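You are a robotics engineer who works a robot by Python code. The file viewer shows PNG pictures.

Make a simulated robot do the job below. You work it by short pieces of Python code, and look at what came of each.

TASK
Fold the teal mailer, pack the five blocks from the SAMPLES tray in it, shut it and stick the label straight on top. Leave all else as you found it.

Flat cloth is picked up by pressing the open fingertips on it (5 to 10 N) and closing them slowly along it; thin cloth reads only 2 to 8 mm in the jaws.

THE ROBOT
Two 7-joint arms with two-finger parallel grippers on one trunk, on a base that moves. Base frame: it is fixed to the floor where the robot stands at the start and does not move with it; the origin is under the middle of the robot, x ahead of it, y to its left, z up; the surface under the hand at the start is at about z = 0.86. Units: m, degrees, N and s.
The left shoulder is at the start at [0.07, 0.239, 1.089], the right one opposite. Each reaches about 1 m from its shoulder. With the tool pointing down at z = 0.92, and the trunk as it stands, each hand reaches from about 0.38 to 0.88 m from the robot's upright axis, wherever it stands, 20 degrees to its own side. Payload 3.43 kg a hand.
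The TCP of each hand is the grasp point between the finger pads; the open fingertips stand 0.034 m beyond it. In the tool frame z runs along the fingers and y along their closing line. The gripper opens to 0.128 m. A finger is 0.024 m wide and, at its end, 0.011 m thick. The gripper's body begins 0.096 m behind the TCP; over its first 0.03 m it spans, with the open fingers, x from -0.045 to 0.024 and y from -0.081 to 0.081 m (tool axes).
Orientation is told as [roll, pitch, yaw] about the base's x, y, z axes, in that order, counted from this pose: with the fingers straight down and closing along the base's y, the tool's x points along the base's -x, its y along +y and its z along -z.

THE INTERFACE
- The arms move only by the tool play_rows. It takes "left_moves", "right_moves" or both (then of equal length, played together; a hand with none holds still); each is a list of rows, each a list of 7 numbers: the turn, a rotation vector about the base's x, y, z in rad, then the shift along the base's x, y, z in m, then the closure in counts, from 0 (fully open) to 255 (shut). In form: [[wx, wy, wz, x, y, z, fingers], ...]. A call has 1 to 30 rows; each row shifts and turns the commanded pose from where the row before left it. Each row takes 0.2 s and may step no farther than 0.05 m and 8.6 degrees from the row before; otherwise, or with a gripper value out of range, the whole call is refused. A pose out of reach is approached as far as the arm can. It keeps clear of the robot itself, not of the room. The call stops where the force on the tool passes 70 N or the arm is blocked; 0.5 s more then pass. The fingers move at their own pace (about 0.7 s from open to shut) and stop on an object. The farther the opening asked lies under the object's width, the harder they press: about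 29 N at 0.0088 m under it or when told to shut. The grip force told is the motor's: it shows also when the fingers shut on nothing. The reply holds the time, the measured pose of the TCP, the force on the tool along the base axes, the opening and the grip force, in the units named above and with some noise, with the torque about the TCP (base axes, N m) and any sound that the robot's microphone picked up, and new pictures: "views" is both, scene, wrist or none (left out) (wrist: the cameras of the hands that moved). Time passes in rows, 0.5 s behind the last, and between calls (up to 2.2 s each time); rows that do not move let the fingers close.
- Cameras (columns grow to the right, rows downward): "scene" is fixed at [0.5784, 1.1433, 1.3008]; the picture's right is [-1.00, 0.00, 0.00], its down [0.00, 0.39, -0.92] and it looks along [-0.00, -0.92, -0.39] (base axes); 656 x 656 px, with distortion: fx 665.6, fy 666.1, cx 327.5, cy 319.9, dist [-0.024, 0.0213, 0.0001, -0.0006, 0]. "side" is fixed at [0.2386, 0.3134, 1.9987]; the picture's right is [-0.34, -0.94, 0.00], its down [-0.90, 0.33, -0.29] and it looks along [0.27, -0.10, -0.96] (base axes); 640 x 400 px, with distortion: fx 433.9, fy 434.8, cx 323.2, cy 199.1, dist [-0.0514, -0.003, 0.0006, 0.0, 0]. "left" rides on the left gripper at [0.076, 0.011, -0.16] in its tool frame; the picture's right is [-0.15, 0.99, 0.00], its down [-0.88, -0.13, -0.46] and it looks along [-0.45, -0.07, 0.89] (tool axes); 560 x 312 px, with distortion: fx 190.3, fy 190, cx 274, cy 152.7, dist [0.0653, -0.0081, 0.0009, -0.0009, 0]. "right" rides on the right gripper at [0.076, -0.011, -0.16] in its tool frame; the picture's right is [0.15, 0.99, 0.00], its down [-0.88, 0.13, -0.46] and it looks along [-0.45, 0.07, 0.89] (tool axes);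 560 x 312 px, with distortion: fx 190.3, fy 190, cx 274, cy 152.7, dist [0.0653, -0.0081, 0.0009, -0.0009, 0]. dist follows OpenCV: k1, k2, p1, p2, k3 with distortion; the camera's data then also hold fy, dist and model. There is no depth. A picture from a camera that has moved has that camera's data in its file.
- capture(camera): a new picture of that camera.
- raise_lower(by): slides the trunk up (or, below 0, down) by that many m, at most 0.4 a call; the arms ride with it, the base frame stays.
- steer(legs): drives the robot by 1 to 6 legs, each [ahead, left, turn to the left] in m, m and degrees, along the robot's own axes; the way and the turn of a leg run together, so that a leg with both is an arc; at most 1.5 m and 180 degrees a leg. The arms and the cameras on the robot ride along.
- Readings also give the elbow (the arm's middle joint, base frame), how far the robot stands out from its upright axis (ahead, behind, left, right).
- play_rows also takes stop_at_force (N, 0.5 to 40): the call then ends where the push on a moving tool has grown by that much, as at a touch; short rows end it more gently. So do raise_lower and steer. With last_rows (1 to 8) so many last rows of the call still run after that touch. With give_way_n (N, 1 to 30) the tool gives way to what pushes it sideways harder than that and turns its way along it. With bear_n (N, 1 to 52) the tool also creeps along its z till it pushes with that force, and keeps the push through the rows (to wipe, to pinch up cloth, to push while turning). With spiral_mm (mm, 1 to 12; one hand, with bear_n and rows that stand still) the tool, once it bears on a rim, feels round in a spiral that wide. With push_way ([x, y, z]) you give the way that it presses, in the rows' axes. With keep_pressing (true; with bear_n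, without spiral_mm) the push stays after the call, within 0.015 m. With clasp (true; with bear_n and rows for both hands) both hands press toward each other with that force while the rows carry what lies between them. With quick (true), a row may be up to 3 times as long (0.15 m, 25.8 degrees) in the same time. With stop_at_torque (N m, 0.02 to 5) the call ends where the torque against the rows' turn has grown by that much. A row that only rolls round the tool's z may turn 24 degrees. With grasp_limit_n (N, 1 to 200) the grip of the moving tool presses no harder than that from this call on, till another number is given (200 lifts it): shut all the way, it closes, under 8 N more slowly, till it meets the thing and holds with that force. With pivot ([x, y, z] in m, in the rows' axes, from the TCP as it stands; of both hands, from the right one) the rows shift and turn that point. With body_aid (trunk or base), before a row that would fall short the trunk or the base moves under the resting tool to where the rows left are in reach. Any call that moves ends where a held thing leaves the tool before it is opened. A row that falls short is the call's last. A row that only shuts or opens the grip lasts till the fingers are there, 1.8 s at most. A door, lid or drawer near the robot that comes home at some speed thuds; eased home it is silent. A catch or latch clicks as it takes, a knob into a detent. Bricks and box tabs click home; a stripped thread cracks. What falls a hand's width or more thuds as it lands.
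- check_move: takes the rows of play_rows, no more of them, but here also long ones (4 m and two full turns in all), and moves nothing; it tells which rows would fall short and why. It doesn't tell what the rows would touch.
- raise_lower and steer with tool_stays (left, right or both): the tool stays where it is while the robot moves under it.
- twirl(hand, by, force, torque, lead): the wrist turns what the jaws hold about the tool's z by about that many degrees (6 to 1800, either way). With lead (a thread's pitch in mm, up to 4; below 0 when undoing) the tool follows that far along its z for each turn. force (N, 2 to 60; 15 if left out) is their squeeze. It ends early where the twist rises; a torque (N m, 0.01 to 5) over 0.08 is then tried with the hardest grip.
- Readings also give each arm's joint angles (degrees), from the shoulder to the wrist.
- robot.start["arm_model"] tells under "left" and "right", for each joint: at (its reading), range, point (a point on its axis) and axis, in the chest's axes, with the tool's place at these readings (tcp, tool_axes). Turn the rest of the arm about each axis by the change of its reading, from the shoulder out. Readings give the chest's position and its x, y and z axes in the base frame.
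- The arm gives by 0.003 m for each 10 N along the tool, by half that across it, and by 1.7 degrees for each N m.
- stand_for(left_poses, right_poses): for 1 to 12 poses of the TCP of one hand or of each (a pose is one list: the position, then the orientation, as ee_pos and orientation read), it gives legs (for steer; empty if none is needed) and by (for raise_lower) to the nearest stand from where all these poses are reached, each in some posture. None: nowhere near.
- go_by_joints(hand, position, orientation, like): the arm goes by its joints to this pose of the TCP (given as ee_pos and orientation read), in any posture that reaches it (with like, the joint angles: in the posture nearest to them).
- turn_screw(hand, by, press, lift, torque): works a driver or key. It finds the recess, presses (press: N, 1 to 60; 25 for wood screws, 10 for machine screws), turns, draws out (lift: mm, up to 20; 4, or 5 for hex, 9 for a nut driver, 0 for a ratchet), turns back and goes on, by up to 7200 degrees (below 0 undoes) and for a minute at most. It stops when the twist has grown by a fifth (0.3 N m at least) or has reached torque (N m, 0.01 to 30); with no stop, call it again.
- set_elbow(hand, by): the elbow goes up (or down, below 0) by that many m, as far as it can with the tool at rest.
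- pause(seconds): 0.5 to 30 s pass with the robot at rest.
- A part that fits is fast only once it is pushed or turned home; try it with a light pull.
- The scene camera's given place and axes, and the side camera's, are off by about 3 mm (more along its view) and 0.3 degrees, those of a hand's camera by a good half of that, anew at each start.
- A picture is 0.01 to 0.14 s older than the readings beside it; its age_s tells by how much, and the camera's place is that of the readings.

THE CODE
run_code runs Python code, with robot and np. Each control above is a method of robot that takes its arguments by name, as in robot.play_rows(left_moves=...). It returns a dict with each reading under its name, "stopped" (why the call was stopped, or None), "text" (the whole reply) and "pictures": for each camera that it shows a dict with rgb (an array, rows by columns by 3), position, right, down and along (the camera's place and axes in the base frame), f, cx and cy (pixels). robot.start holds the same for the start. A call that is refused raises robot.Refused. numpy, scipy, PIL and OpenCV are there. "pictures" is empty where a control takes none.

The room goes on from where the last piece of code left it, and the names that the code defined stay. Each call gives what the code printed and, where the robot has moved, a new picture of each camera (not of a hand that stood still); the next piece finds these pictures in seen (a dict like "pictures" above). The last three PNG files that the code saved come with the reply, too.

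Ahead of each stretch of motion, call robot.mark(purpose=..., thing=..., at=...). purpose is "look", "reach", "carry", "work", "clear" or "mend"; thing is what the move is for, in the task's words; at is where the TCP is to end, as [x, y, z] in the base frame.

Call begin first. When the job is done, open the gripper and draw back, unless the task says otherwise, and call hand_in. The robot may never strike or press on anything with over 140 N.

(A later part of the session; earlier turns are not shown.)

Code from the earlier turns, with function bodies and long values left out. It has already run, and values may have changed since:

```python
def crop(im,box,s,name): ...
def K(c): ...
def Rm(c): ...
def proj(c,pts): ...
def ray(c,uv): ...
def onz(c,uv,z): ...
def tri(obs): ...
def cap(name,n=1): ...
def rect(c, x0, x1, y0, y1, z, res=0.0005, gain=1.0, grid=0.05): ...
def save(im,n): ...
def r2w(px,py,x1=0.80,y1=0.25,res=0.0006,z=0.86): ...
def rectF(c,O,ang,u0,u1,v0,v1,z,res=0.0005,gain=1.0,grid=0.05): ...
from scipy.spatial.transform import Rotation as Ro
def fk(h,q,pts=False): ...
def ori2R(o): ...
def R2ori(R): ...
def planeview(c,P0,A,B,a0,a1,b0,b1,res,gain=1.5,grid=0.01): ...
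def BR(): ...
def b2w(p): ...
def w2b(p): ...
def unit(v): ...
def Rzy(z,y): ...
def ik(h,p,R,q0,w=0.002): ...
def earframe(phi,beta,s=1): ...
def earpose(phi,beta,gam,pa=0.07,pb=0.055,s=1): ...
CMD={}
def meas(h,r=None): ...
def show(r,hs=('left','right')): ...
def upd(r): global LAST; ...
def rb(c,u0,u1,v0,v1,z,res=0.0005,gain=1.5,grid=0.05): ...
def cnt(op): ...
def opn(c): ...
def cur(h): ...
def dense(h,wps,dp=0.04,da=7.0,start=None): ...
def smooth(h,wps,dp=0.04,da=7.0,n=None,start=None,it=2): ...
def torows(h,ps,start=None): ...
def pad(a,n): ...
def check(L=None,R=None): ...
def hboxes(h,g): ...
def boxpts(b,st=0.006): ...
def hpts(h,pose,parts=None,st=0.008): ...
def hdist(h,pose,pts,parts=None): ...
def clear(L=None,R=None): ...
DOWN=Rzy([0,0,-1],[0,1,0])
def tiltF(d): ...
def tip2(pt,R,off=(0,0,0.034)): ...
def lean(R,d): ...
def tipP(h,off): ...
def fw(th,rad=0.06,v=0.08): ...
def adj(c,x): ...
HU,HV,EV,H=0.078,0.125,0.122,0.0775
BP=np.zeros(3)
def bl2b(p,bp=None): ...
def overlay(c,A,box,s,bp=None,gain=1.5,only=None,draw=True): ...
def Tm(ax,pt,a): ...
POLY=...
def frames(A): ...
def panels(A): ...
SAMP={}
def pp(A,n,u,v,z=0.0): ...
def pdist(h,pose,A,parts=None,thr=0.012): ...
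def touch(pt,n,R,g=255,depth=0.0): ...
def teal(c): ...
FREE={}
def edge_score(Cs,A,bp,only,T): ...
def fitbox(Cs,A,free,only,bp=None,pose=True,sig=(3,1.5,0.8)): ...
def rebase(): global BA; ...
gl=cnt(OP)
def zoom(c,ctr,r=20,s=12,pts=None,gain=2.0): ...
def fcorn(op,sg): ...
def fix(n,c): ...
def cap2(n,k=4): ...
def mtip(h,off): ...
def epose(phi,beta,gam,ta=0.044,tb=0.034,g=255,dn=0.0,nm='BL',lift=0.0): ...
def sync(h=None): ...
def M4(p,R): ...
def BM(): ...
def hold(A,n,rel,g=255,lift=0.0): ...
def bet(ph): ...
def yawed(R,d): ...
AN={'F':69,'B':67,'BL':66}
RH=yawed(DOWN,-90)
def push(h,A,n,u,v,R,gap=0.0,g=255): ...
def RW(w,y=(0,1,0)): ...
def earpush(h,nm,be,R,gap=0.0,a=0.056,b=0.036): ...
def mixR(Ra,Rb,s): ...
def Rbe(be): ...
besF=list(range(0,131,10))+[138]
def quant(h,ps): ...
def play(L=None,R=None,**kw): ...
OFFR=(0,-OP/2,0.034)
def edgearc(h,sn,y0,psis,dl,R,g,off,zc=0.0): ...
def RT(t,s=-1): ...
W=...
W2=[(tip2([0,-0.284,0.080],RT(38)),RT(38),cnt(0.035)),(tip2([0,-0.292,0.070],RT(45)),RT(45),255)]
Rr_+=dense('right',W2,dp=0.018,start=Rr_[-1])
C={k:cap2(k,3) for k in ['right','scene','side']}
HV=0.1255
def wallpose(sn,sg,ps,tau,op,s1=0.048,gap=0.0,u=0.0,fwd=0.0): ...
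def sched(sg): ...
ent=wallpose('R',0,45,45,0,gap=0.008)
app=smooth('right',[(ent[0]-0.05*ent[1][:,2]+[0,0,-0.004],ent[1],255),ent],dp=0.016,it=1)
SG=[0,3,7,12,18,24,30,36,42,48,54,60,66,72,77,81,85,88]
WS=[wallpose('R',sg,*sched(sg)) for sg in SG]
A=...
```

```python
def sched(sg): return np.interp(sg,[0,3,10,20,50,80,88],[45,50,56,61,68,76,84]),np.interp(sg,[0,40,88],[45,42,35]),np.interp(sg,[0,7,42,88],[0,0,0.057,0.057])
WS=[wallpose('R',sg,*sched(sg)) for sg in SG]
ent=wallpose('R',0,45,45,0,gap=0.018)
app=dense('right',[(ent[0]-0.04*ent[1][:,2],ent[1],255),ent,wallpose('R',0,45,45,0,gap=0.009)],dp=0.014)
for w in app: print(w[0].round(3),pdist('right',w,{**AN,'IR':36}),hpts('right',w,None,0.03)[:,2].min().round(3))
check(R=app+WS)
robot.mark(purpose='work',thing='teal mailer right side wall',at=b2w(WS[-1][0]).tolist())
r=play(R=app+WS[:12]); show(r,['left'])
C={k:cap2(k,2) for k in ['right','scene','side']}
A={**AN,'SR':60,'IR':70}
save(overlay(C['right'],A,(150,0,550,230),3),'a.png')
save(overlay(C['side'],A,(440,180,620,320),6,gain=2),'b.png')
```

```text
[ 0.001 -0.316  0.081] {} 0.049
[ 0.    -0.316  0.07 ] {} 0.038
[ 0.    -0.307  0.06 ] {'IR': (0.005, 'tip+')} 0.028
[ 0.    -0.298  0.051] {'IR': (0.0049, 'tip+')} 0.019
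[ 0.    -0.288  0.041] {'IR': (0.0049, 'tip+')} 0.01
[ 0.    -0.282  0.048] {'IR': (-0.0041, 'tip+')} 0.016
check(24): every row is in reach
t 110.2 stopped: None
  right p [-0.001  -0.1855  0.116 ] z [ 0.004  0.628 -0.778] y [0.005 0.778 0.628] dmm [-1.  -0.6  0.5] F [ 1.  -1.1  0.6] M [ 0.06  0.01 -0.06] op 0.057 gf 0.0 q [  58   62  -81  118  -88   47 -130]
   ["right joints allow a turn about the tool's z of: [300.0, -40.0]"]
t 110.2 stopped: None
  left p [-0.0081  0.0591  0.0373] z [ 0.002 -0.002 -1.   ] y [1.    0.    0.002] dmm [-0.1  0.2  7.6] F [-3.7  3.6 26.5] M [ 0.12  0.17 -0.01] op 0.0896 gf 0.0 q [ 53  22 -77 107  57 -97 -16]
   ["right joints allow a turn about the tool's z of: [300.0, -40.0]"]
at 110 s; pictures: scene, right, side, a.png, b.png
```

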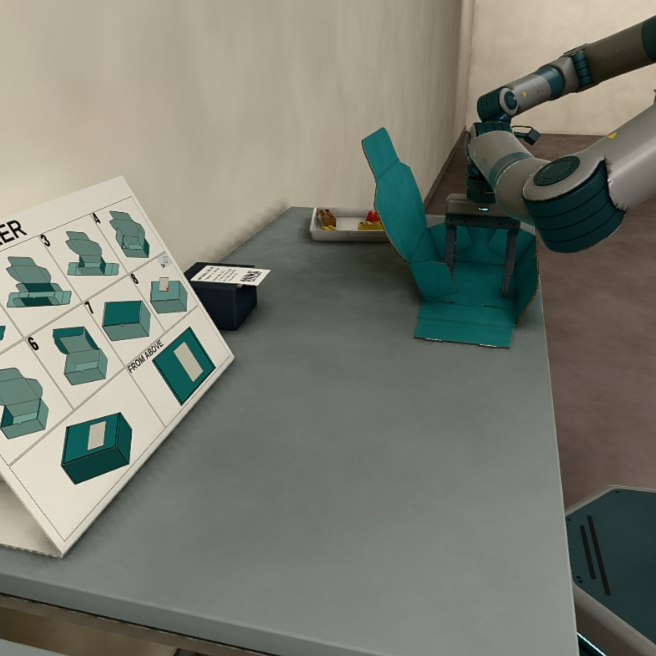

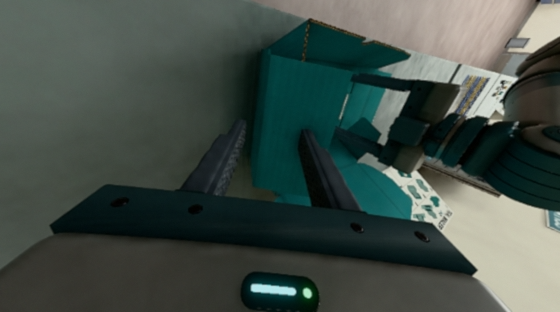

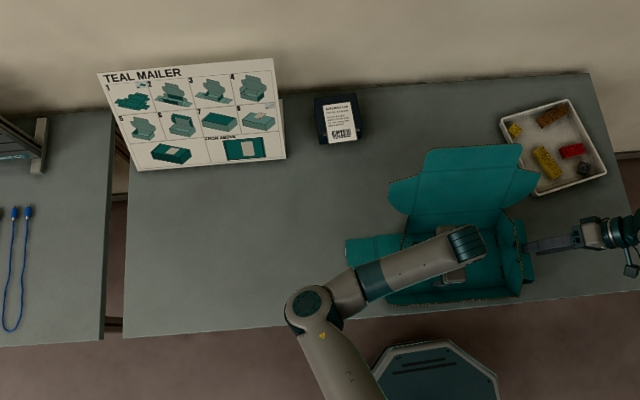

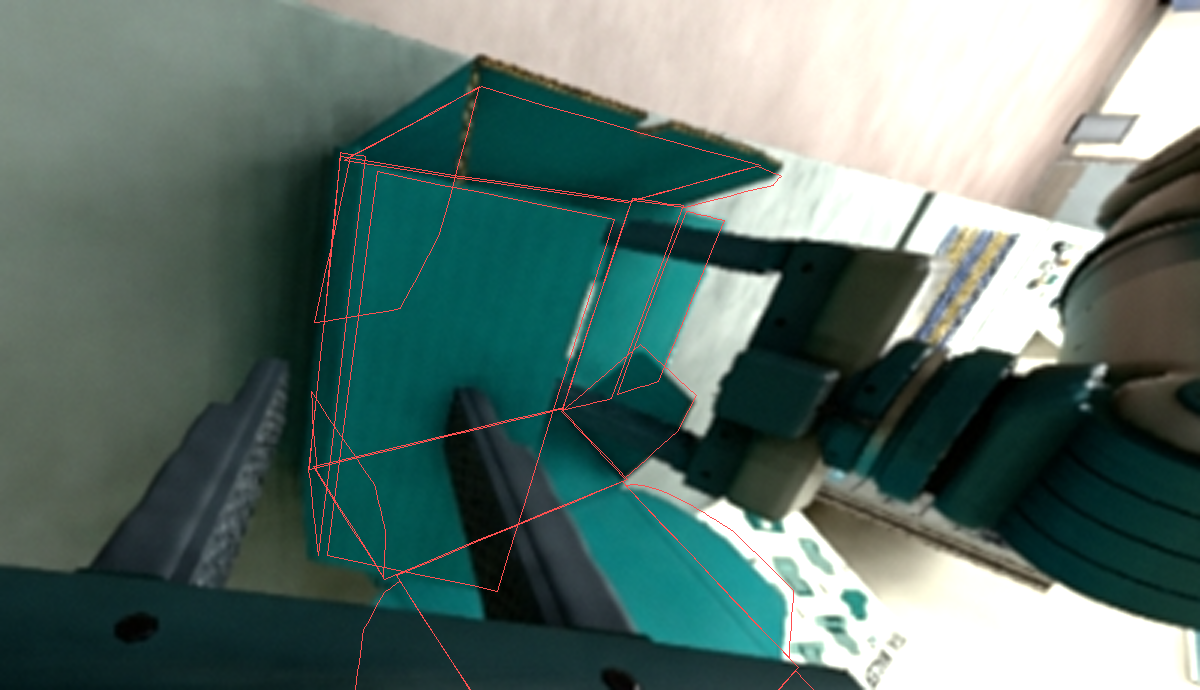

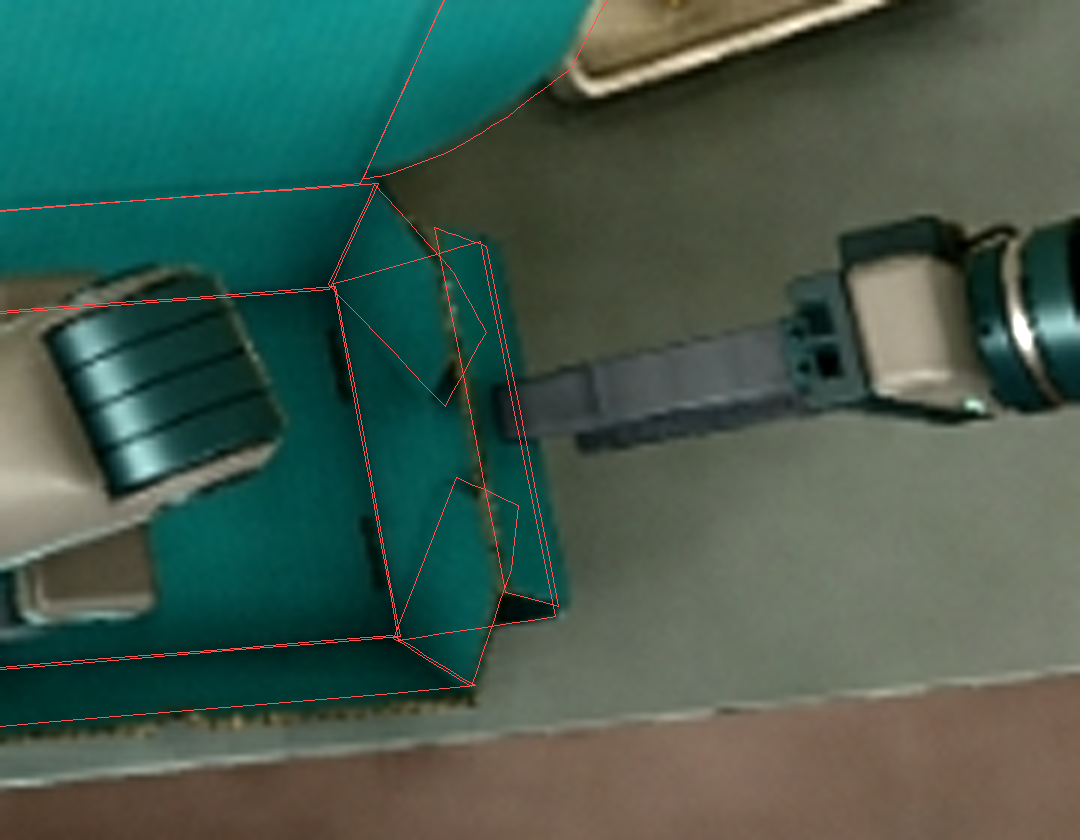

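```python
r=play(R=WS[12:]+[WS[-1]]*2); show(r,['left'])
C={k:cap2(k,2) for k in ['right','scene','side','left']}
A={**AN,'SR':88,'IR':84,'BR':88,'FR':88}
save(overlay(C['right'],A,(150,0,550,230),3),'a.png')
save(overlay(C['side'],A,(440,180,620,320),6,gain=2),'b.png')
save(overlay(C['scene'],A,(350,110,570,360),4),'c.png')
```

```text
t 112.0 stopped: None
  right p [-0.0003 -0.1259  0.1078] z [ 0.006  0.586 -0.81 ] y [0.002 0.81  0.586] dmm [-0.3  3.3  4.7] F [-2.4  1.4  9.2] M [0.45 0.05 0.01] op 0.0581 gf 2.8 q [  60   54  -84  119  -99   50 -117]
   ["right joints allow a turn about the tool's z of: [290.0, -50.0]"]
t 112.0 stopped: None
  left p [-0.0081  0.0592  0.0373] z [ 0.002 -0.002 -1.   ] y [1.    0.    0.002] dmm [-0.1  0.3  7.6] F [-2.2  2.  25.5] M [ 0.09  0.15 -0.03] op 0.0896 gf 0.2 q [ 53  22 -77 106  57 -97 -16]
   ["right joints allow a turn about the tool's z of: [290.0, -50.0]"]
at 112 s; pictures: scene, right, side, a.png, b.png, c.png
```

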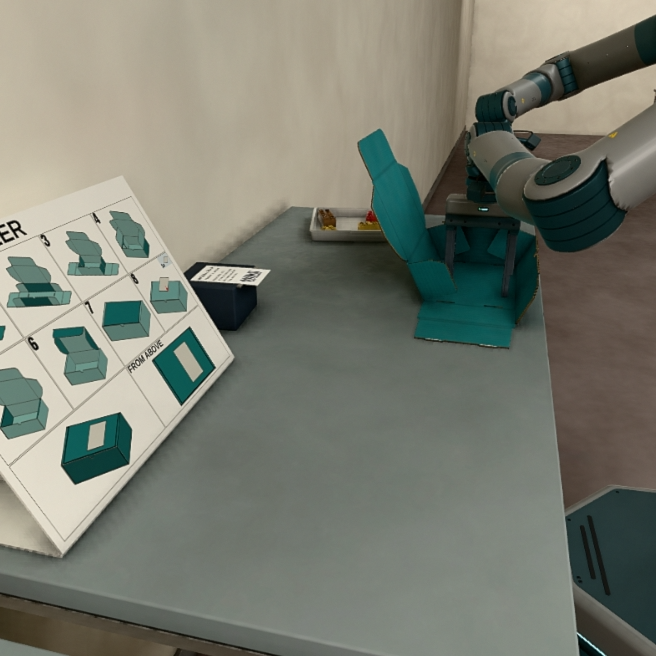

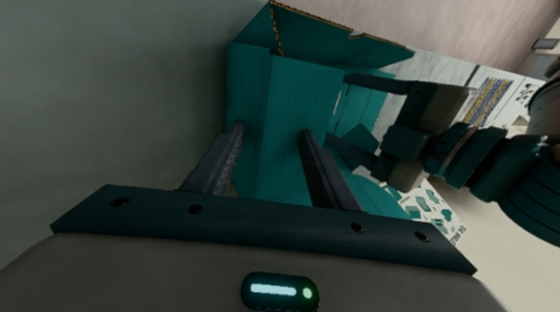

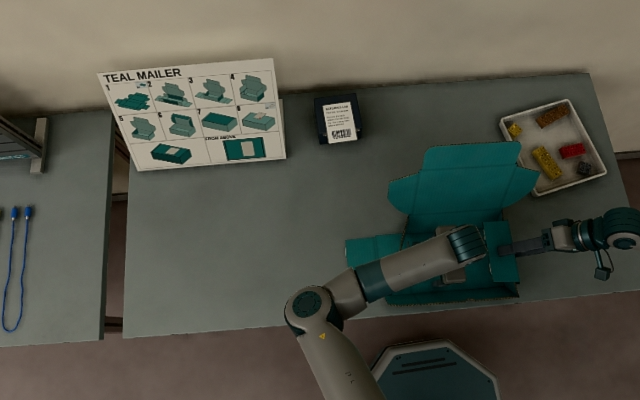

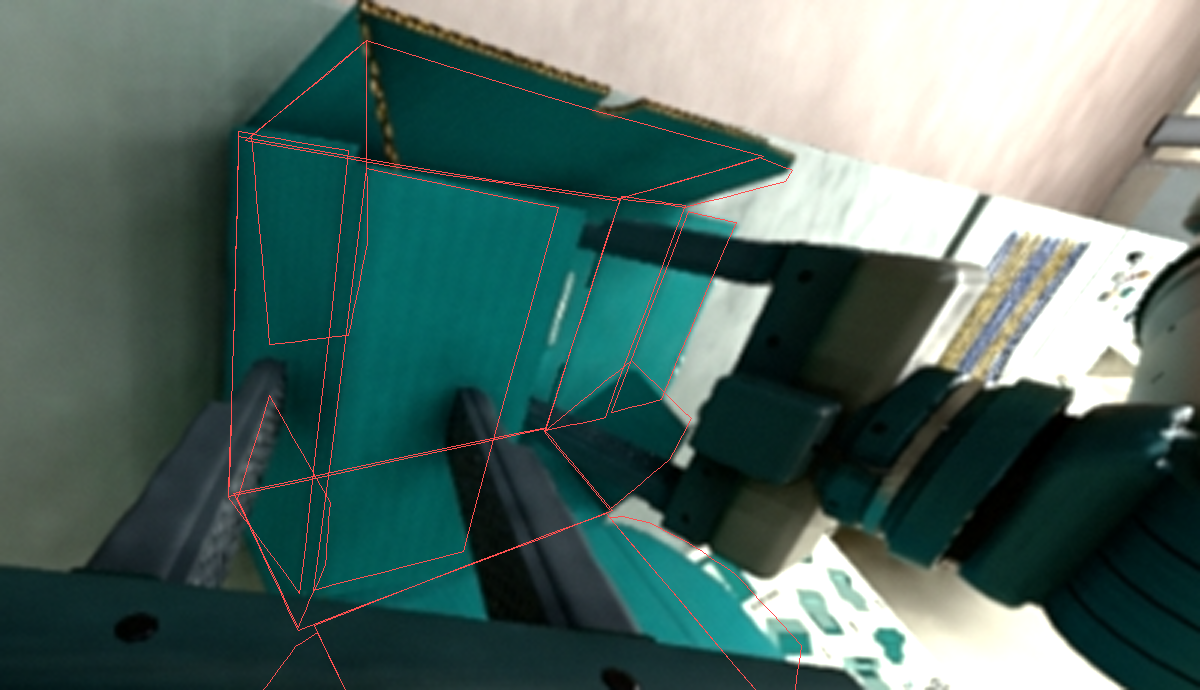

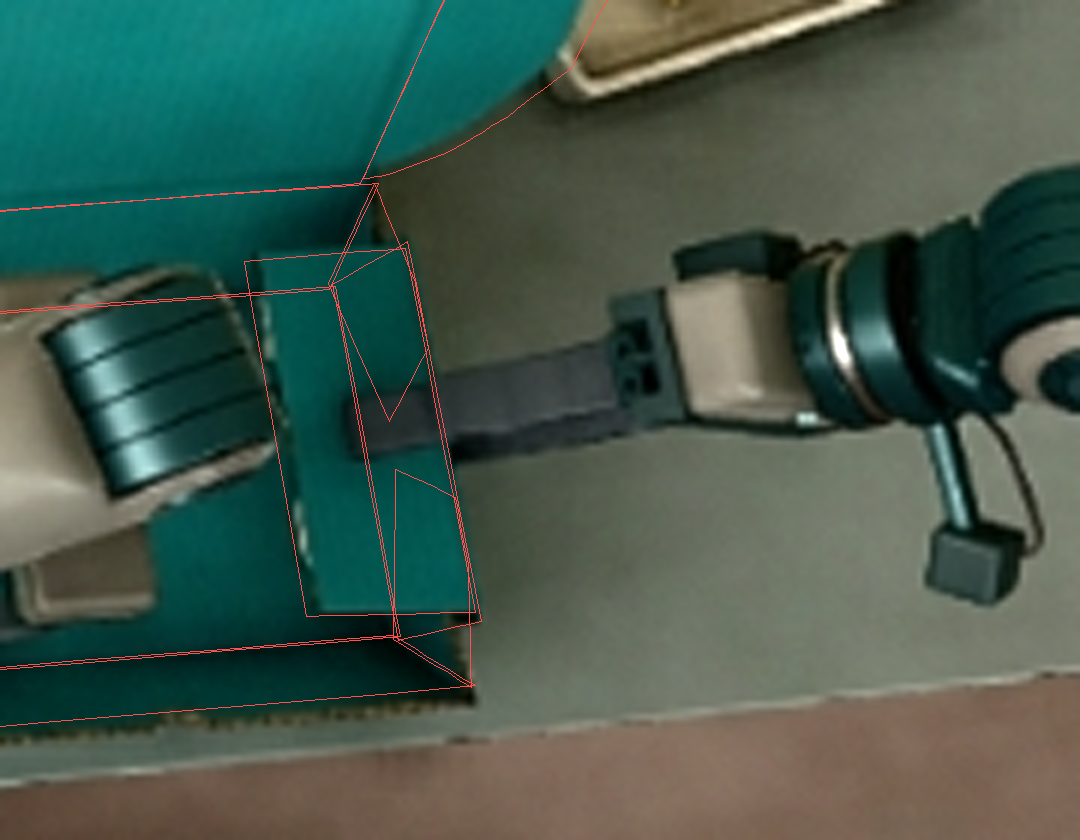

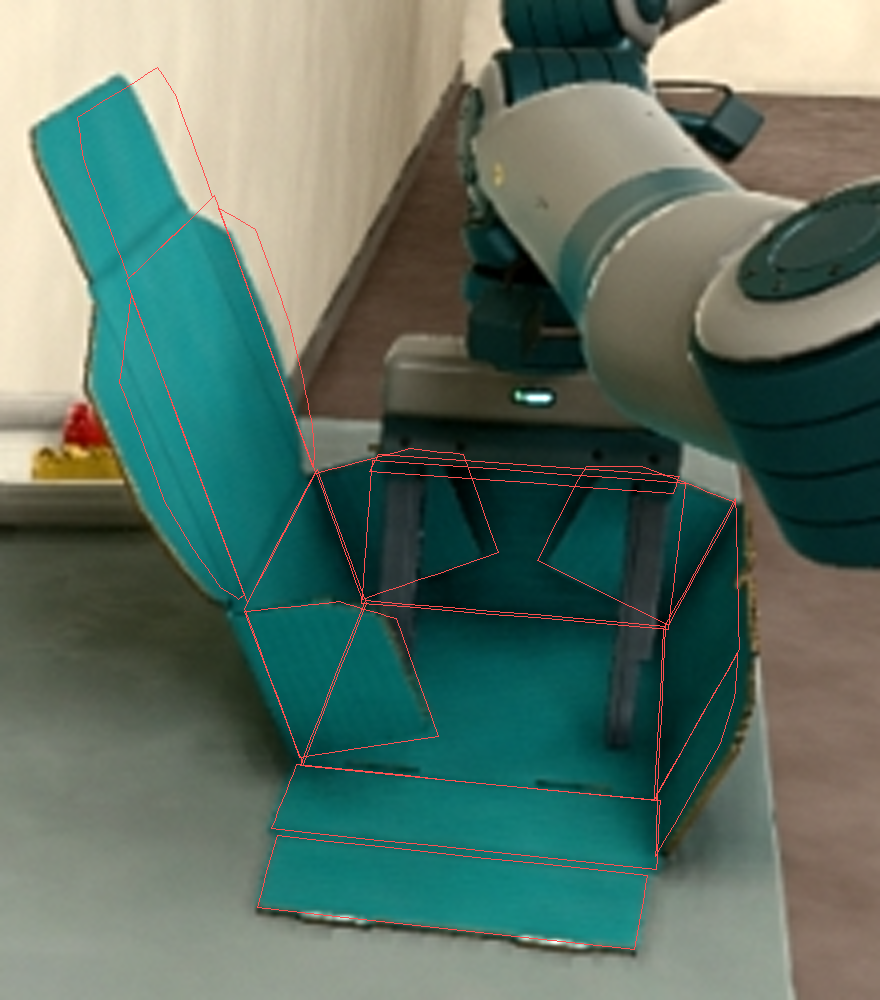

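```python
C={k:cap2(k,4) for k in ['right','scene','side','left']}
A={**AN,'SR':88,'IR':75,'BR':98,'FR':98,'F':63,'B':62}
A,b=fitbox({'side':C['side'],'left':C['left']},A,[],['IL','SL','base'],sig=(1.5,0.8))
A,b=fitbox({'scene':C['scene']},A,['B'],['B','lid','WL','WR','tuck'],pose=False,sig=(2,1))
A,b=fitbox({'scene':C['scene'],'right':C['right']},A,['F'],['F','FL'],pose=False,sig=(2,1))
A,b=fitbox({'scene':C['scene'],'left':C['left']},A,['BL'],['BL'],pose=False,sig=(2,1))
save(overlay(C['scene'],A,(350,110,570,360),4),'a.png')
save(overlay(C['left'],A,(0,0,560,230),2),'b.png')
A1=A
```

```text
bp [ 1.3600e-02 -2.3000e-03  2.6894e+00] {'F': 63, 'B': 62, 'BL': 66, 'BR': 98, 'FR': 98, 'SR': 88, 'IR': 75}
bp [0. 0. 0.] {'F': 63, 'B': np.float64(63.2), 'BL': 66, 'BR': 98, 'FR': 98, 'SR': 88, 'IR': 75}
bp [0. 0. 0.] {'F': np.float64(65.1), 'B': np.float64(63.2), 'BL': 66, 'BR': 98, 'FR': 98, 'SR': 88, 'IR': 75}
bp [0. 0. 0.] {'F': np.float64(65.1), 'B': np.float64(63.2), 'BL': np.float64(67.6), 'BR': 98, 'FR': 98, 'SR': 88, 'IR': 75}
at 112 s; pictures: a.png, b.png
```

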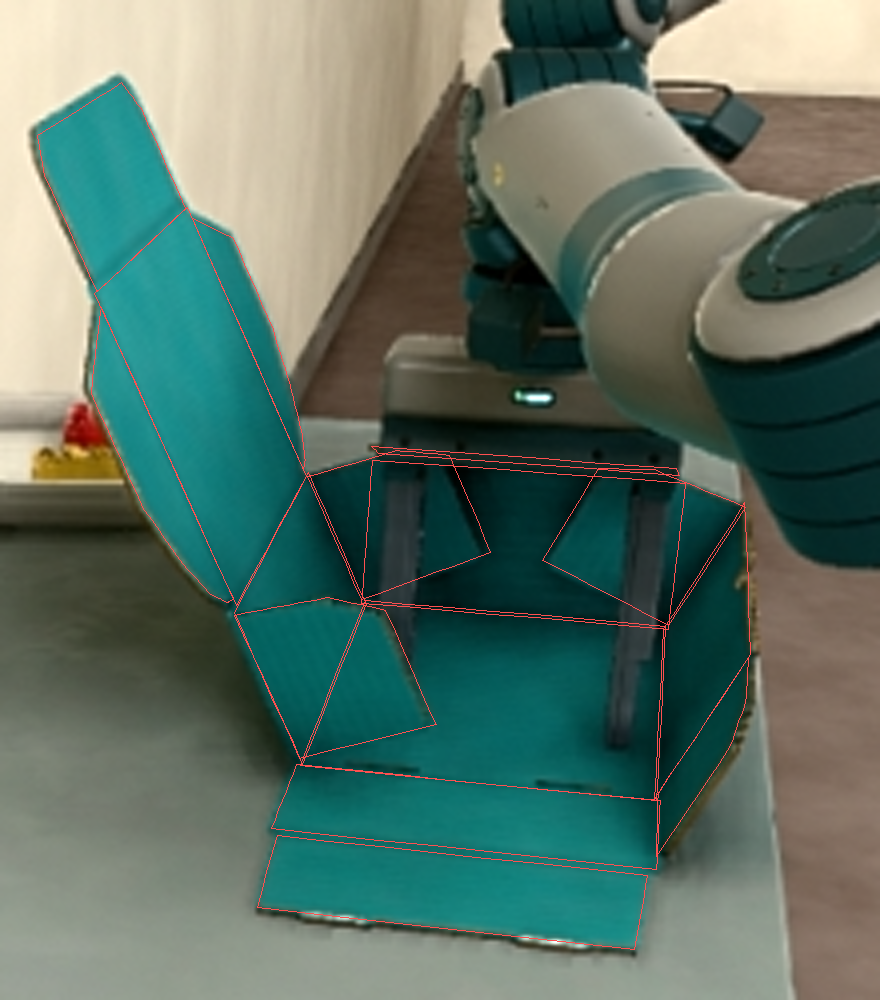

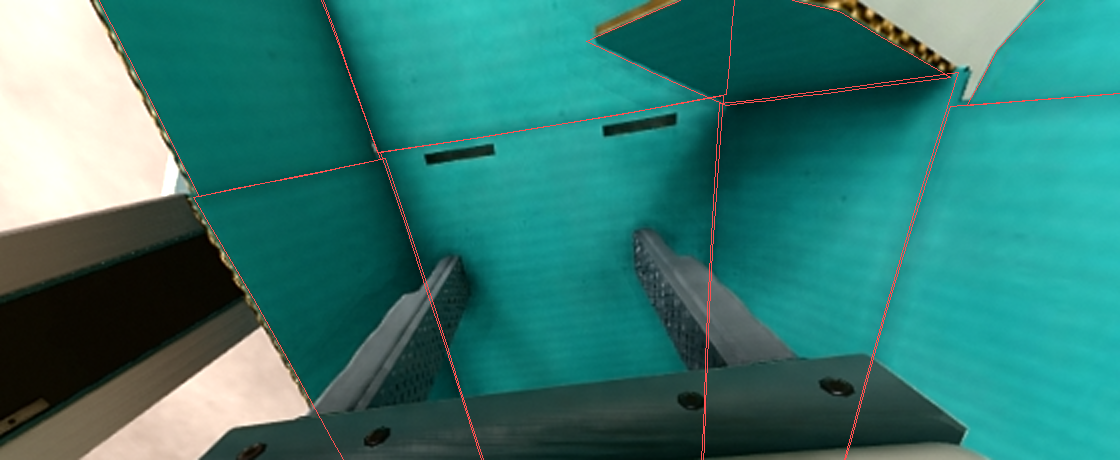

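```python
for n in POLY:
    if n[0] not in 'I':
        POLY[n]=[(u+0.001*np.sign(u),v) for u,v in POLY[n]]
        SAMP[n][:,0]+=0.001*np.sign(SAMP[n][:,0]) if n[0] in 'FBlWt' else 0
        FREE[n][:,0]+=0.001*np.sign(FREE[n][:,0])
HU=0.079; H=0.077
def frames(A):
    g=lambda k:A.get(k,0); F={'base':np.eye(4)}
    for nm,d in (('F',-1),('B',1)):
        F[nm]=Tm([0,-d,0],(d*HU,0),g(nm))
        for sn,s in (('L',1),('R',-1)): F[nm+sn]=F[nm]@Tm([s,0,0],(0,s*EV),g(nm+sn))
    F['lid']=F['B']@Tm([0,-1,0],(HU+H,0),g('lid')); F['tuck']=F['lid']@Tm([0,-1,0],(.3085,0),g('tuck'))
    for sn,s in (('L',1),('R',-1)):
        F['W'+sn]=F['lid']@Tm([s,0,0],(0,s*.114),g('W'+sn))
        F['S'+sn]=Tm([s,0,0],(0,s*HV),g('S'+sn))
        F['I'+sn]=F['S'+sn]@Tm([s,0,0],(0,s*.2028),g('I'+sn)/2)@Tm([s,0,0],(0,s*.2092),g('I'+sn)/2)
    return F
AN={'F':65,'B':63,'BL':67,'BR':98,'FR':98,'SR':88,'IR':75}
sync('left'); p,R,g=cur('left'); print(p)
La=RW([-0.33,0.55,0.77],(1,0,0)); Lb=RW([-0.03,0.42,0.9],(1,0,0))
WFL=[earpush('left','FL',be,mixR(La,Lb,be/110)) for be in besF]
stL=earpush('left','FL',0,La,gap=0.012)
appL=smooth('left',[([-0.008,0.06,0.08],RH,cnt(0.08)),([-0.02,0.075,0.135],mixR(RH,La,0.2),cnt(0.035)),([-0.09,0.16,0.135],mixR(RH,La,0.7),255),(stL[0]+[-0.022,0.006,0.045],La,255),(stL[0]+[-0.006,0,0.005],La,255),stL],dp=0.03,it=1)
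print([pdist('left',w,AN) for w in appL])
for be,w in zip(besF,WFL): print(be,w[0].round(3),pdist('left',w,{**AN,'FL':be}))
clear(appL+WFL); check(appL+WFL)
```

```text
[-0.00777954  0.05887789  0.02964893]
[{}, {}, {}, {}, {}, {}, {}, {}, {'FL': (0.0114, 'tip+')}, {}, {}, {'FL': (0.0118, 'tip+')}]
0 [-0.118  0.203  0.05 ] {'FL': (-0.0001, 'tip+')}
10 [-0.108  0.204  0.055] {'FL': (0.0003, 'tip+')}
20 [-0.099  0.202  0.06 ] {'FL': (0.0004, 'tip+')}
30 [-0.09   0.198  0.065] {'FL': (0.0004, 'tip+')}
40 [-0.081  0.192  0.069] {'FL': (0.0004, 'tip+')}
50 [-0.074  0.186  0.073] {'FL': (0.0004, 'tip+')}
60 [-0.068  0.178  0.076] {'FL': (0.0005, 'tip+')}
70 [-0.062  0.169  0.079] {'FL': (0.0006, 'tip+')}
80 [-0.054  0.16   0.081] {'FL': (0.0003, 'tip+')}
90 [-0.044  0.15   0.083] {'FL': (0.0005, 'tip-')}
100 [-0.037  0.141  0.084] {'FL': (0.0005, 'tip-')}
110 [-0.036  0.13   0.083] {'FL': (0.0002, 'tip-')}
120 [-0.039  0.121  0.082] {'FL': (0.0003, 'tip-')}
130 [-0.044  0.113  0.079] {'FL': (0.0004, 'tip-')}
138 [-0.049  0.107  0.077] {'FL': (0.0004, 'tip-')}
hand-hand (0.1083, 'body') row 0 lowest body {'left': np.float64(0.083), 'right': np.float64(0.135)}
check(27): every row is in reach
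at 112 s; pictures: scene, side
```

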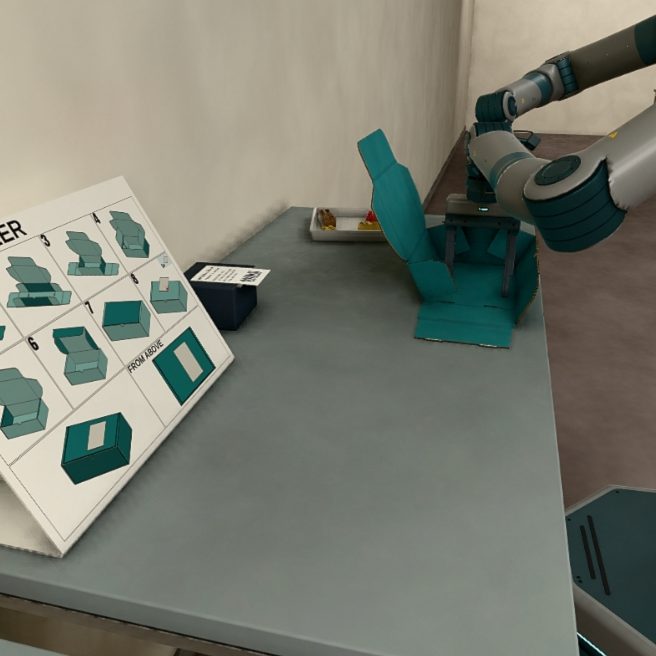

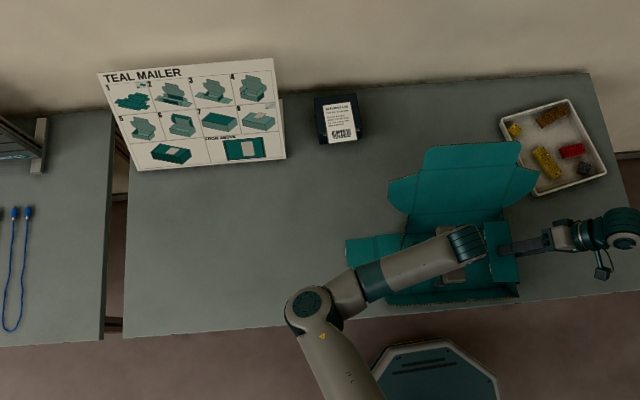

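```python
robot.mark(purpose='reach',thing='teal mailer front left ear',at=b2w(stL[0]).tolist())
r=play(appL); show(r,['right'])
C={k:cap2(k,3) for k in ['scene','side','left']}
A,b=fitbox({'side':C['side']},AN,[],['IL','SL','base','WL','tuck'],sig=(1.5,0.8))
save(overlay(C['side'],AN,(330,130,600,340),4,gain=2),'a.png')
save(overlay(C['scene'],AN,(350,110,570,360),4),'b.png')
```

```text
t 115.8 stopped: None
  left p [-0.131   0.2029  0.0424] z [ 0.323 -0.551 -0.77 ] y [0.946 0.184 0.265] dmm [-1.8 -0.4 -2.9] F [1.2 0.6 0.2] M [ 0.01  0.03 -0.03] op 0.0 gf 21.0 q [ 20  66 -62 133  45 -41 -24]
   ["left joints allow a turn about the tool's z of: [220.0, -260.0]"]
t 115.8 stopped: None
  right p [-0.0015 -0.1256  0.1055] z [ 0.004  0.586 -0.81 ] y [0.003 0.81  0.586] dmm [-1.5  3.6  2.4] F [-0.5  1.4  7.7] M [0.4  0.02 0.04] op 0.0581 gf 2.8 q [  60   54  -84  119  -99   50 -117]
   ["left joints allow a turn about the tool's z of: [220.0, -260.0]"]
bp [-1.500e-03 -4.000e-04 -4.981e-01] {'F': 65, 'B': 63, 'BL': 67, 'BR': 98, 'FR': 98, 'SR': 88, 'IR': 75}
at 116 s; pictures: scene, left, side, a.png, b.png
```

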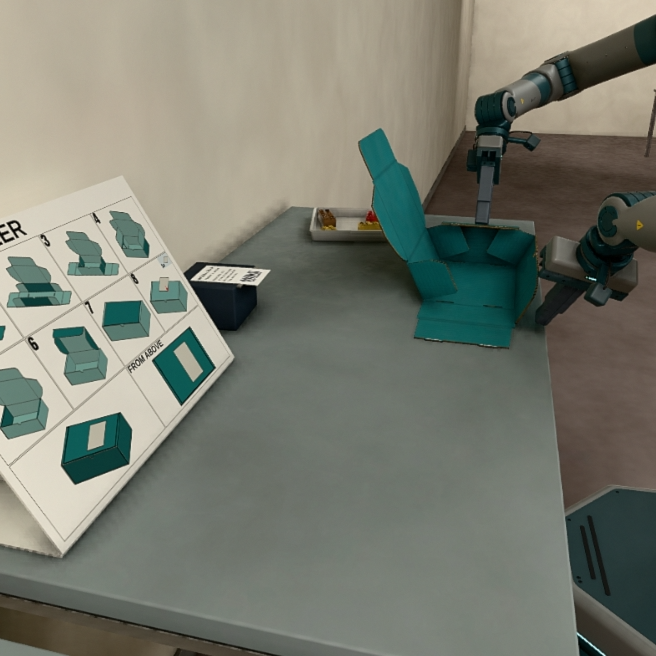

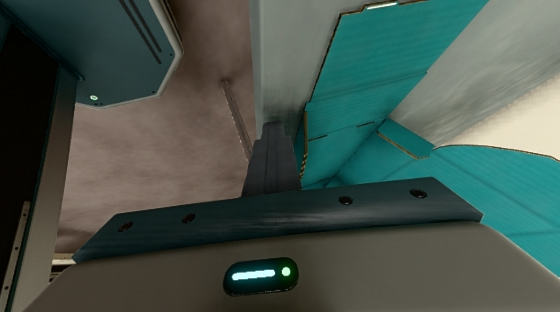

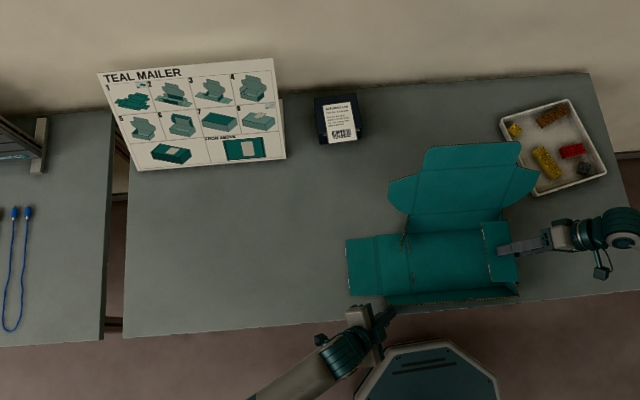

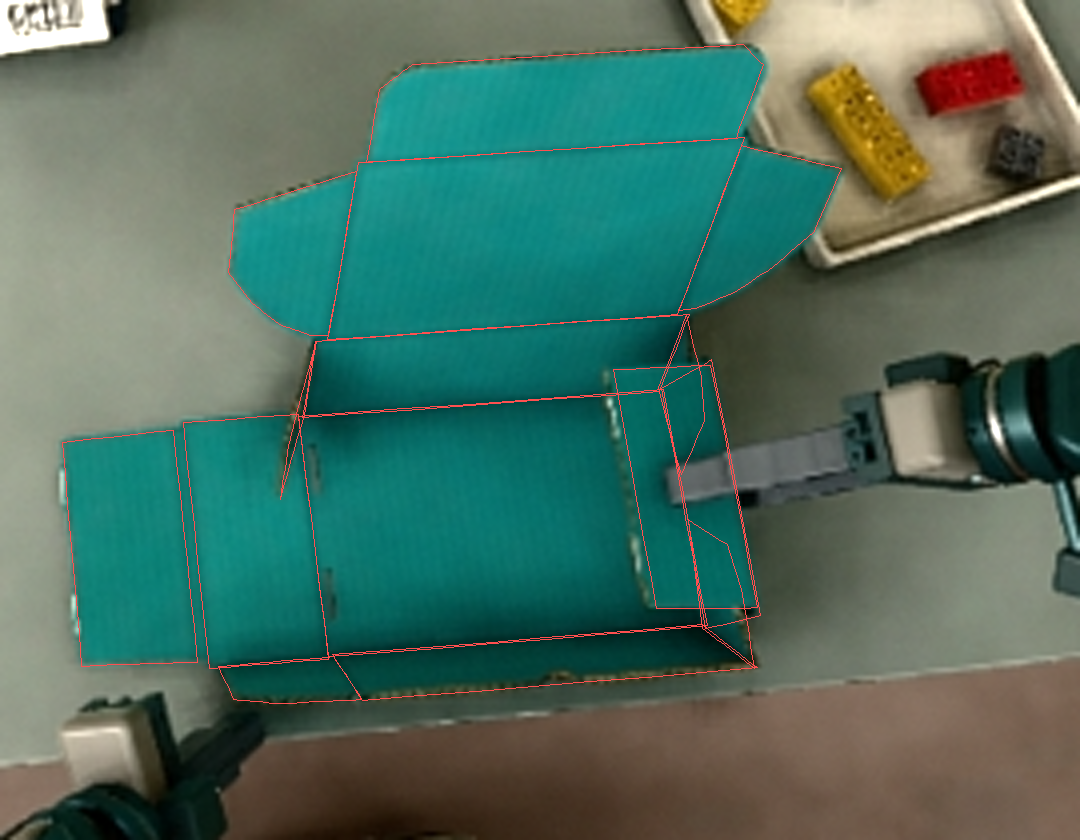

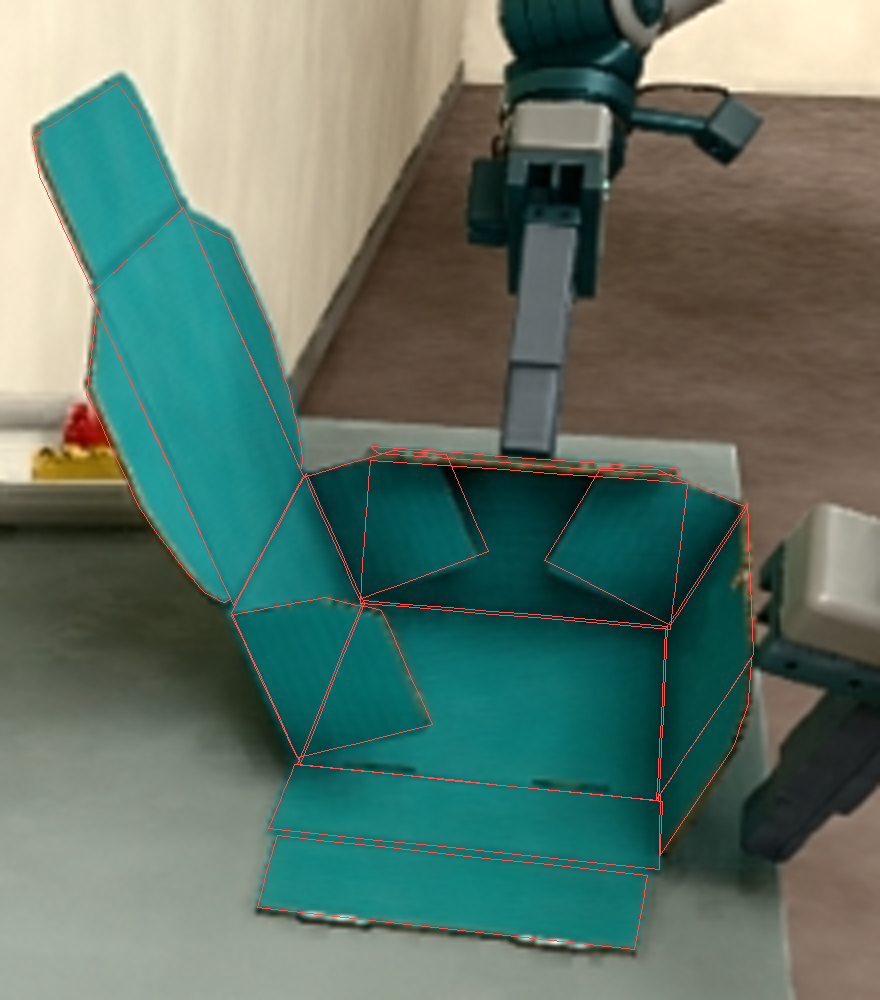

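```python
BP[:]=[-0.001,0,0]
CMD['left']=meas('left')
WFL=[earpush('left','FL',be,mixR(La,Lb,be/110)) for be in besF]
robot.mark(purpose='work',thing='teal mailer front left ear',at=b2w(WFL[-1][0]).tolist())
r=play(dense('left',WFL[:6])); show(r,['right'])
C={k:cap2(k,2) for k in ['scene','side']}
A,b=fitbox({'side':C['side']},AN,[],['lid','WR','WL','tuck','base'],sig=(2,1))
if abs(b[2])<1.6 and abs(b[0])<0.006:
    r=play(dense('left',WFL[6:])+[WFL[-1]]); show(r,['right'])
    C={k:cap2(k,2) for k in ['scene','side']}
A={**AN,'FL':135}
save(overlay(C['side'],A,(330,130,600,340),4,gain=2),'a.png')
save(overlay(C['scene'],A,(350,110,570,360),4),'b.png')
```

```text
t 117.6 stopped: None
  left p [-0.0746  0.1841  0.0721] z [ 0.199 -0.493 -0.847] y [0.98  0.114 0.165] dmm [ 0.4 -1.6 -0.8] F [-0.4  1.4 -0.8] M [ 0.06  0.04 -0.01] op 0.0 gf 20.9 q [ 35  58 -63 129  61 -58 -28]
   ["left joints allow a turn about the tool's z of: [200.0, -240.0]"]
t 117.6 stopped: None
  right p [-0.0012 -0.1257  0.1051] z [ 0.006  0.585 -0.811] y [0.002 0.811 0.585] dmm [-1.2  3.5  2. ] F [-0.3  0.7  6. ] M [0.32 0.01 0.03] op 0.058 gf 2.2 q [  60   54  -84  119  -99   50 -116]
   ["left joints allow a turn about the tool's z of: [200.0, -240.0]"]
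bp [-0.002 -0.002  0.038] {'F': 65, 'B': 63, 'BL': 67, 'BR': 98, 'FR': 98, 'SR': 88, 'IR': 75}
t 119.9 stopped: None
  left p [-0.0477  0.1056  0.0789] z [ 0.039 -0.416 -0.909] y [0.999 0.023 0.032] dmm [ 2.3 -1.4  1.7] F [-0.7  2.   0.9] M [-0.01 -0.04  0.  ] op 0.0 gf 21.2 q [ 46  42 -67 122  66 -75 -23]
   ["left joints allow a turn about the tool's z of: [160.0, -220.0]"]
t 119.9 stopped: None
  right p [-0.0009 -0.1263  0.1056] z [ 0.005  0.585 -0.811] y [0.005 0.811 0.585] dmm [-0.9  2.8  2.5] F [-0.1  0.3  6.6] M [ 0.32 -0.02 -0.03] op 0.058 gf 2.5 q [  60   54  -84  119  -99   50 -116]
   ["left joints allow a turn about the tool's z of: [160.0, -220.0]"]
at 120 s; pictures: scene, left, side, a.png, b.png
```

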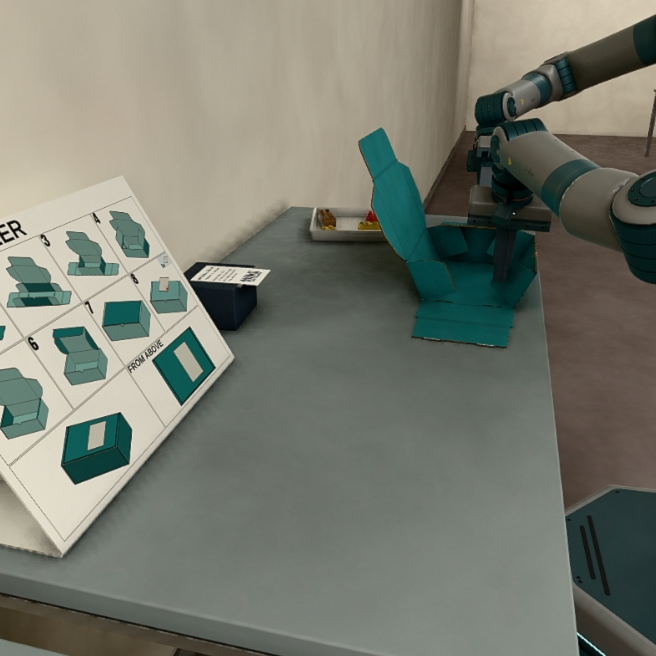

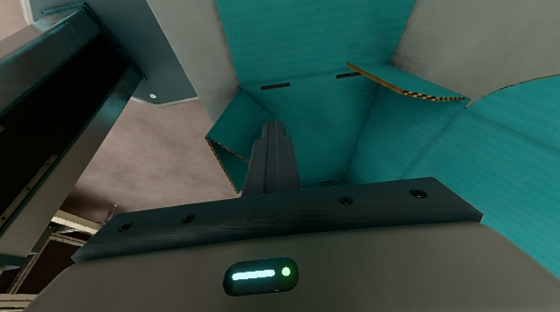

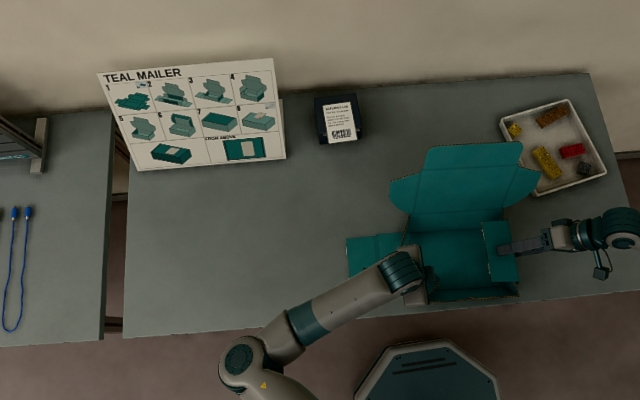

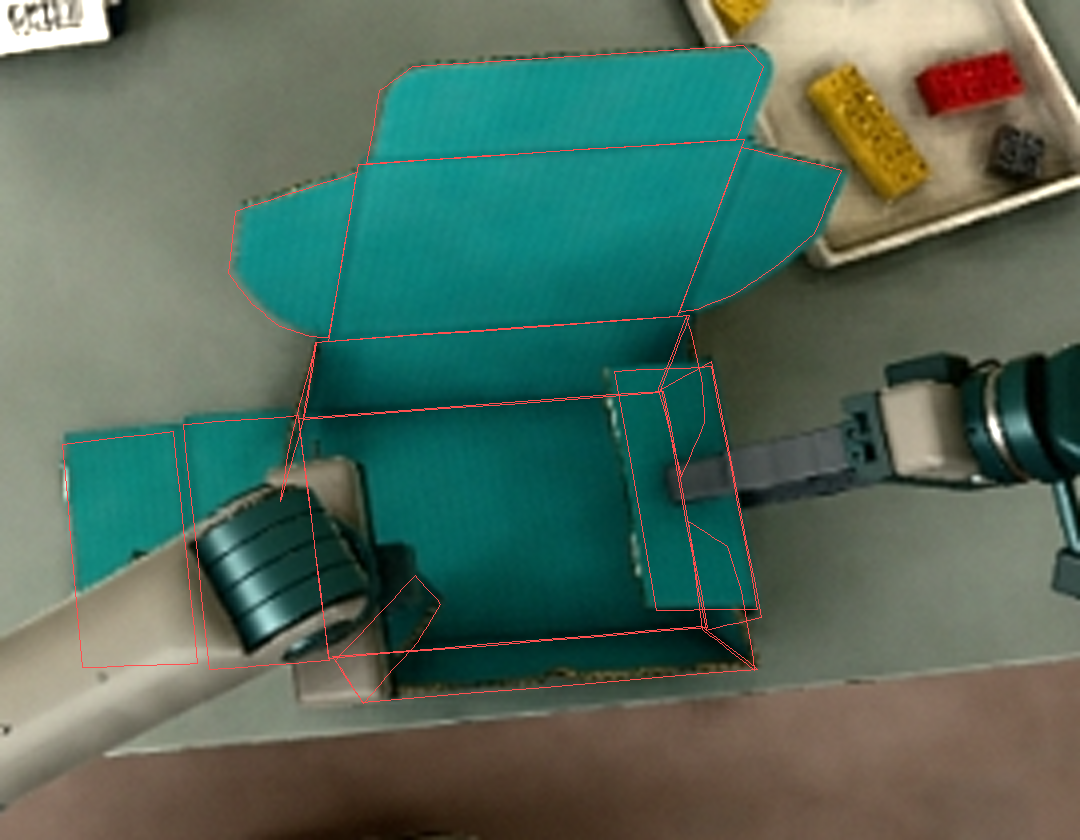

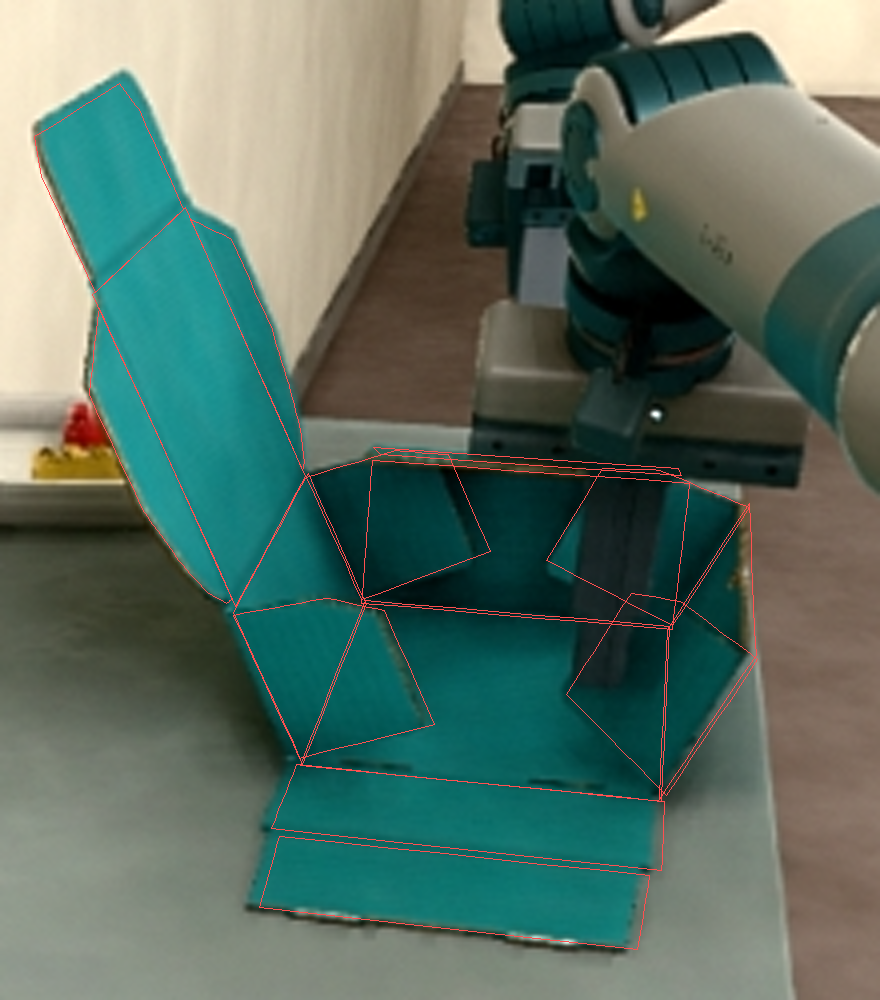

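```python
AN['FL']=67; BP[:]=[0.0005,-0.001,-0.8]
gE=cnt(0.104)
W=[WFL[12],WFL[10],WFL[8],(WFL[7][0]+[0.01,0.012,0.025],mixR(WFL[7][1],RH,0.3),255),([-0.015,0.16,0.148],mixR(WFL[7][1],RH,0.8),cnt(0.04)),(bl2b([0,0.146,0.138]),yawed(RH,BP[2]),gE)]
L=smooth('left',W,dp=0.02,it=1)
print([pdist('left',w,AN) for w in L]); check(L)
robot.mark(purpose='reach',thing='teal mailer left ears',at=b2w([0,0.146,0.122]).tolist())
r=play(L+[L[-1]]*2); show(r,['right'])
C={k:cap2(k,4) for k in ['scene','side','left']}
A,b=fitbox({'side':C['side']},AN,[],['lid','WR','tuck','base','IL','IR'],sig=(1.5,0.8))
A,b=fitbox({'scene':C['scene'],'left':C['left']},AN,['F','B','FL','BL'],['F','FL','B','BL','lid','WL'],pose=False,sig=(2,1))
save(overlay(C['left'],A,(80,0,480,230),3),'a.png')
save(overlay(C['scene'],A,(370,190,570,360),5),'b.png')
```

```text
[{'FL': (0.002, 'fin-')}, {'FL': (-0.0061, 'tip-')}, {'FL': (-0.0068, 'tip+')}, {'FL': (-0.001, 'tip+')}, {'FL': (0.004, 'tip+')}, {'FL': (0.0057, 'tip-')}, {}, {}, {}]
check(9): every row is in reach
t 122.9 stopped: None
  left p [0.0054 0.145  0.1387] z [ 0.    0.01 -1.  ] y [ 1.   -0.01  0.  ] dmm [ 2.9 -0.   0.7] F [0.2 0.3 0.7] M [-0.   -0.02 -0.02] op 0.1039 gf 0.2 q [  62   33  -72  116   69 -102  -18]
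   ["left joints allow a turn about the tool's z of: [160.0, -190.0]"]
t 122.9 stopped: None
  right p [-0.0009 -0.1269  0.1055] z [ 0.004  0.585 -0.811] y [0.003 0.811 0.585] dmm [-0.9  2.3  2.4] F [0.1 1.9 6.7] M [ 0.27 -0.02 -0.01] op 0.058 gf 1.8 q [  60   54  -84  119  -99   50 -116]
   ["left joints allow a turn about the tool's z of: [160.0, -190.0]"]
bp [-1.0000e-04 -1.1000e-03 -1.0173e+00] {'F': 65, 'B': 63, 'BL': 67, 'BR': 98, 'FR': 98, 'SR': 88, 'IR': 75, 'FL': 67}
bp [ 5.e-04 -1.e-03 -8.e-01] {'F': np.float64(69.2), 'B': np.float64(64.4), 'BL': np.float64(67.8), 'BR': 98, 'FR': 98, 'SR': 88, 'IR': 75, 'FL': np.float64(65.6)}
at 123 s; pictures: scene, left, side, a.png, b.png
```

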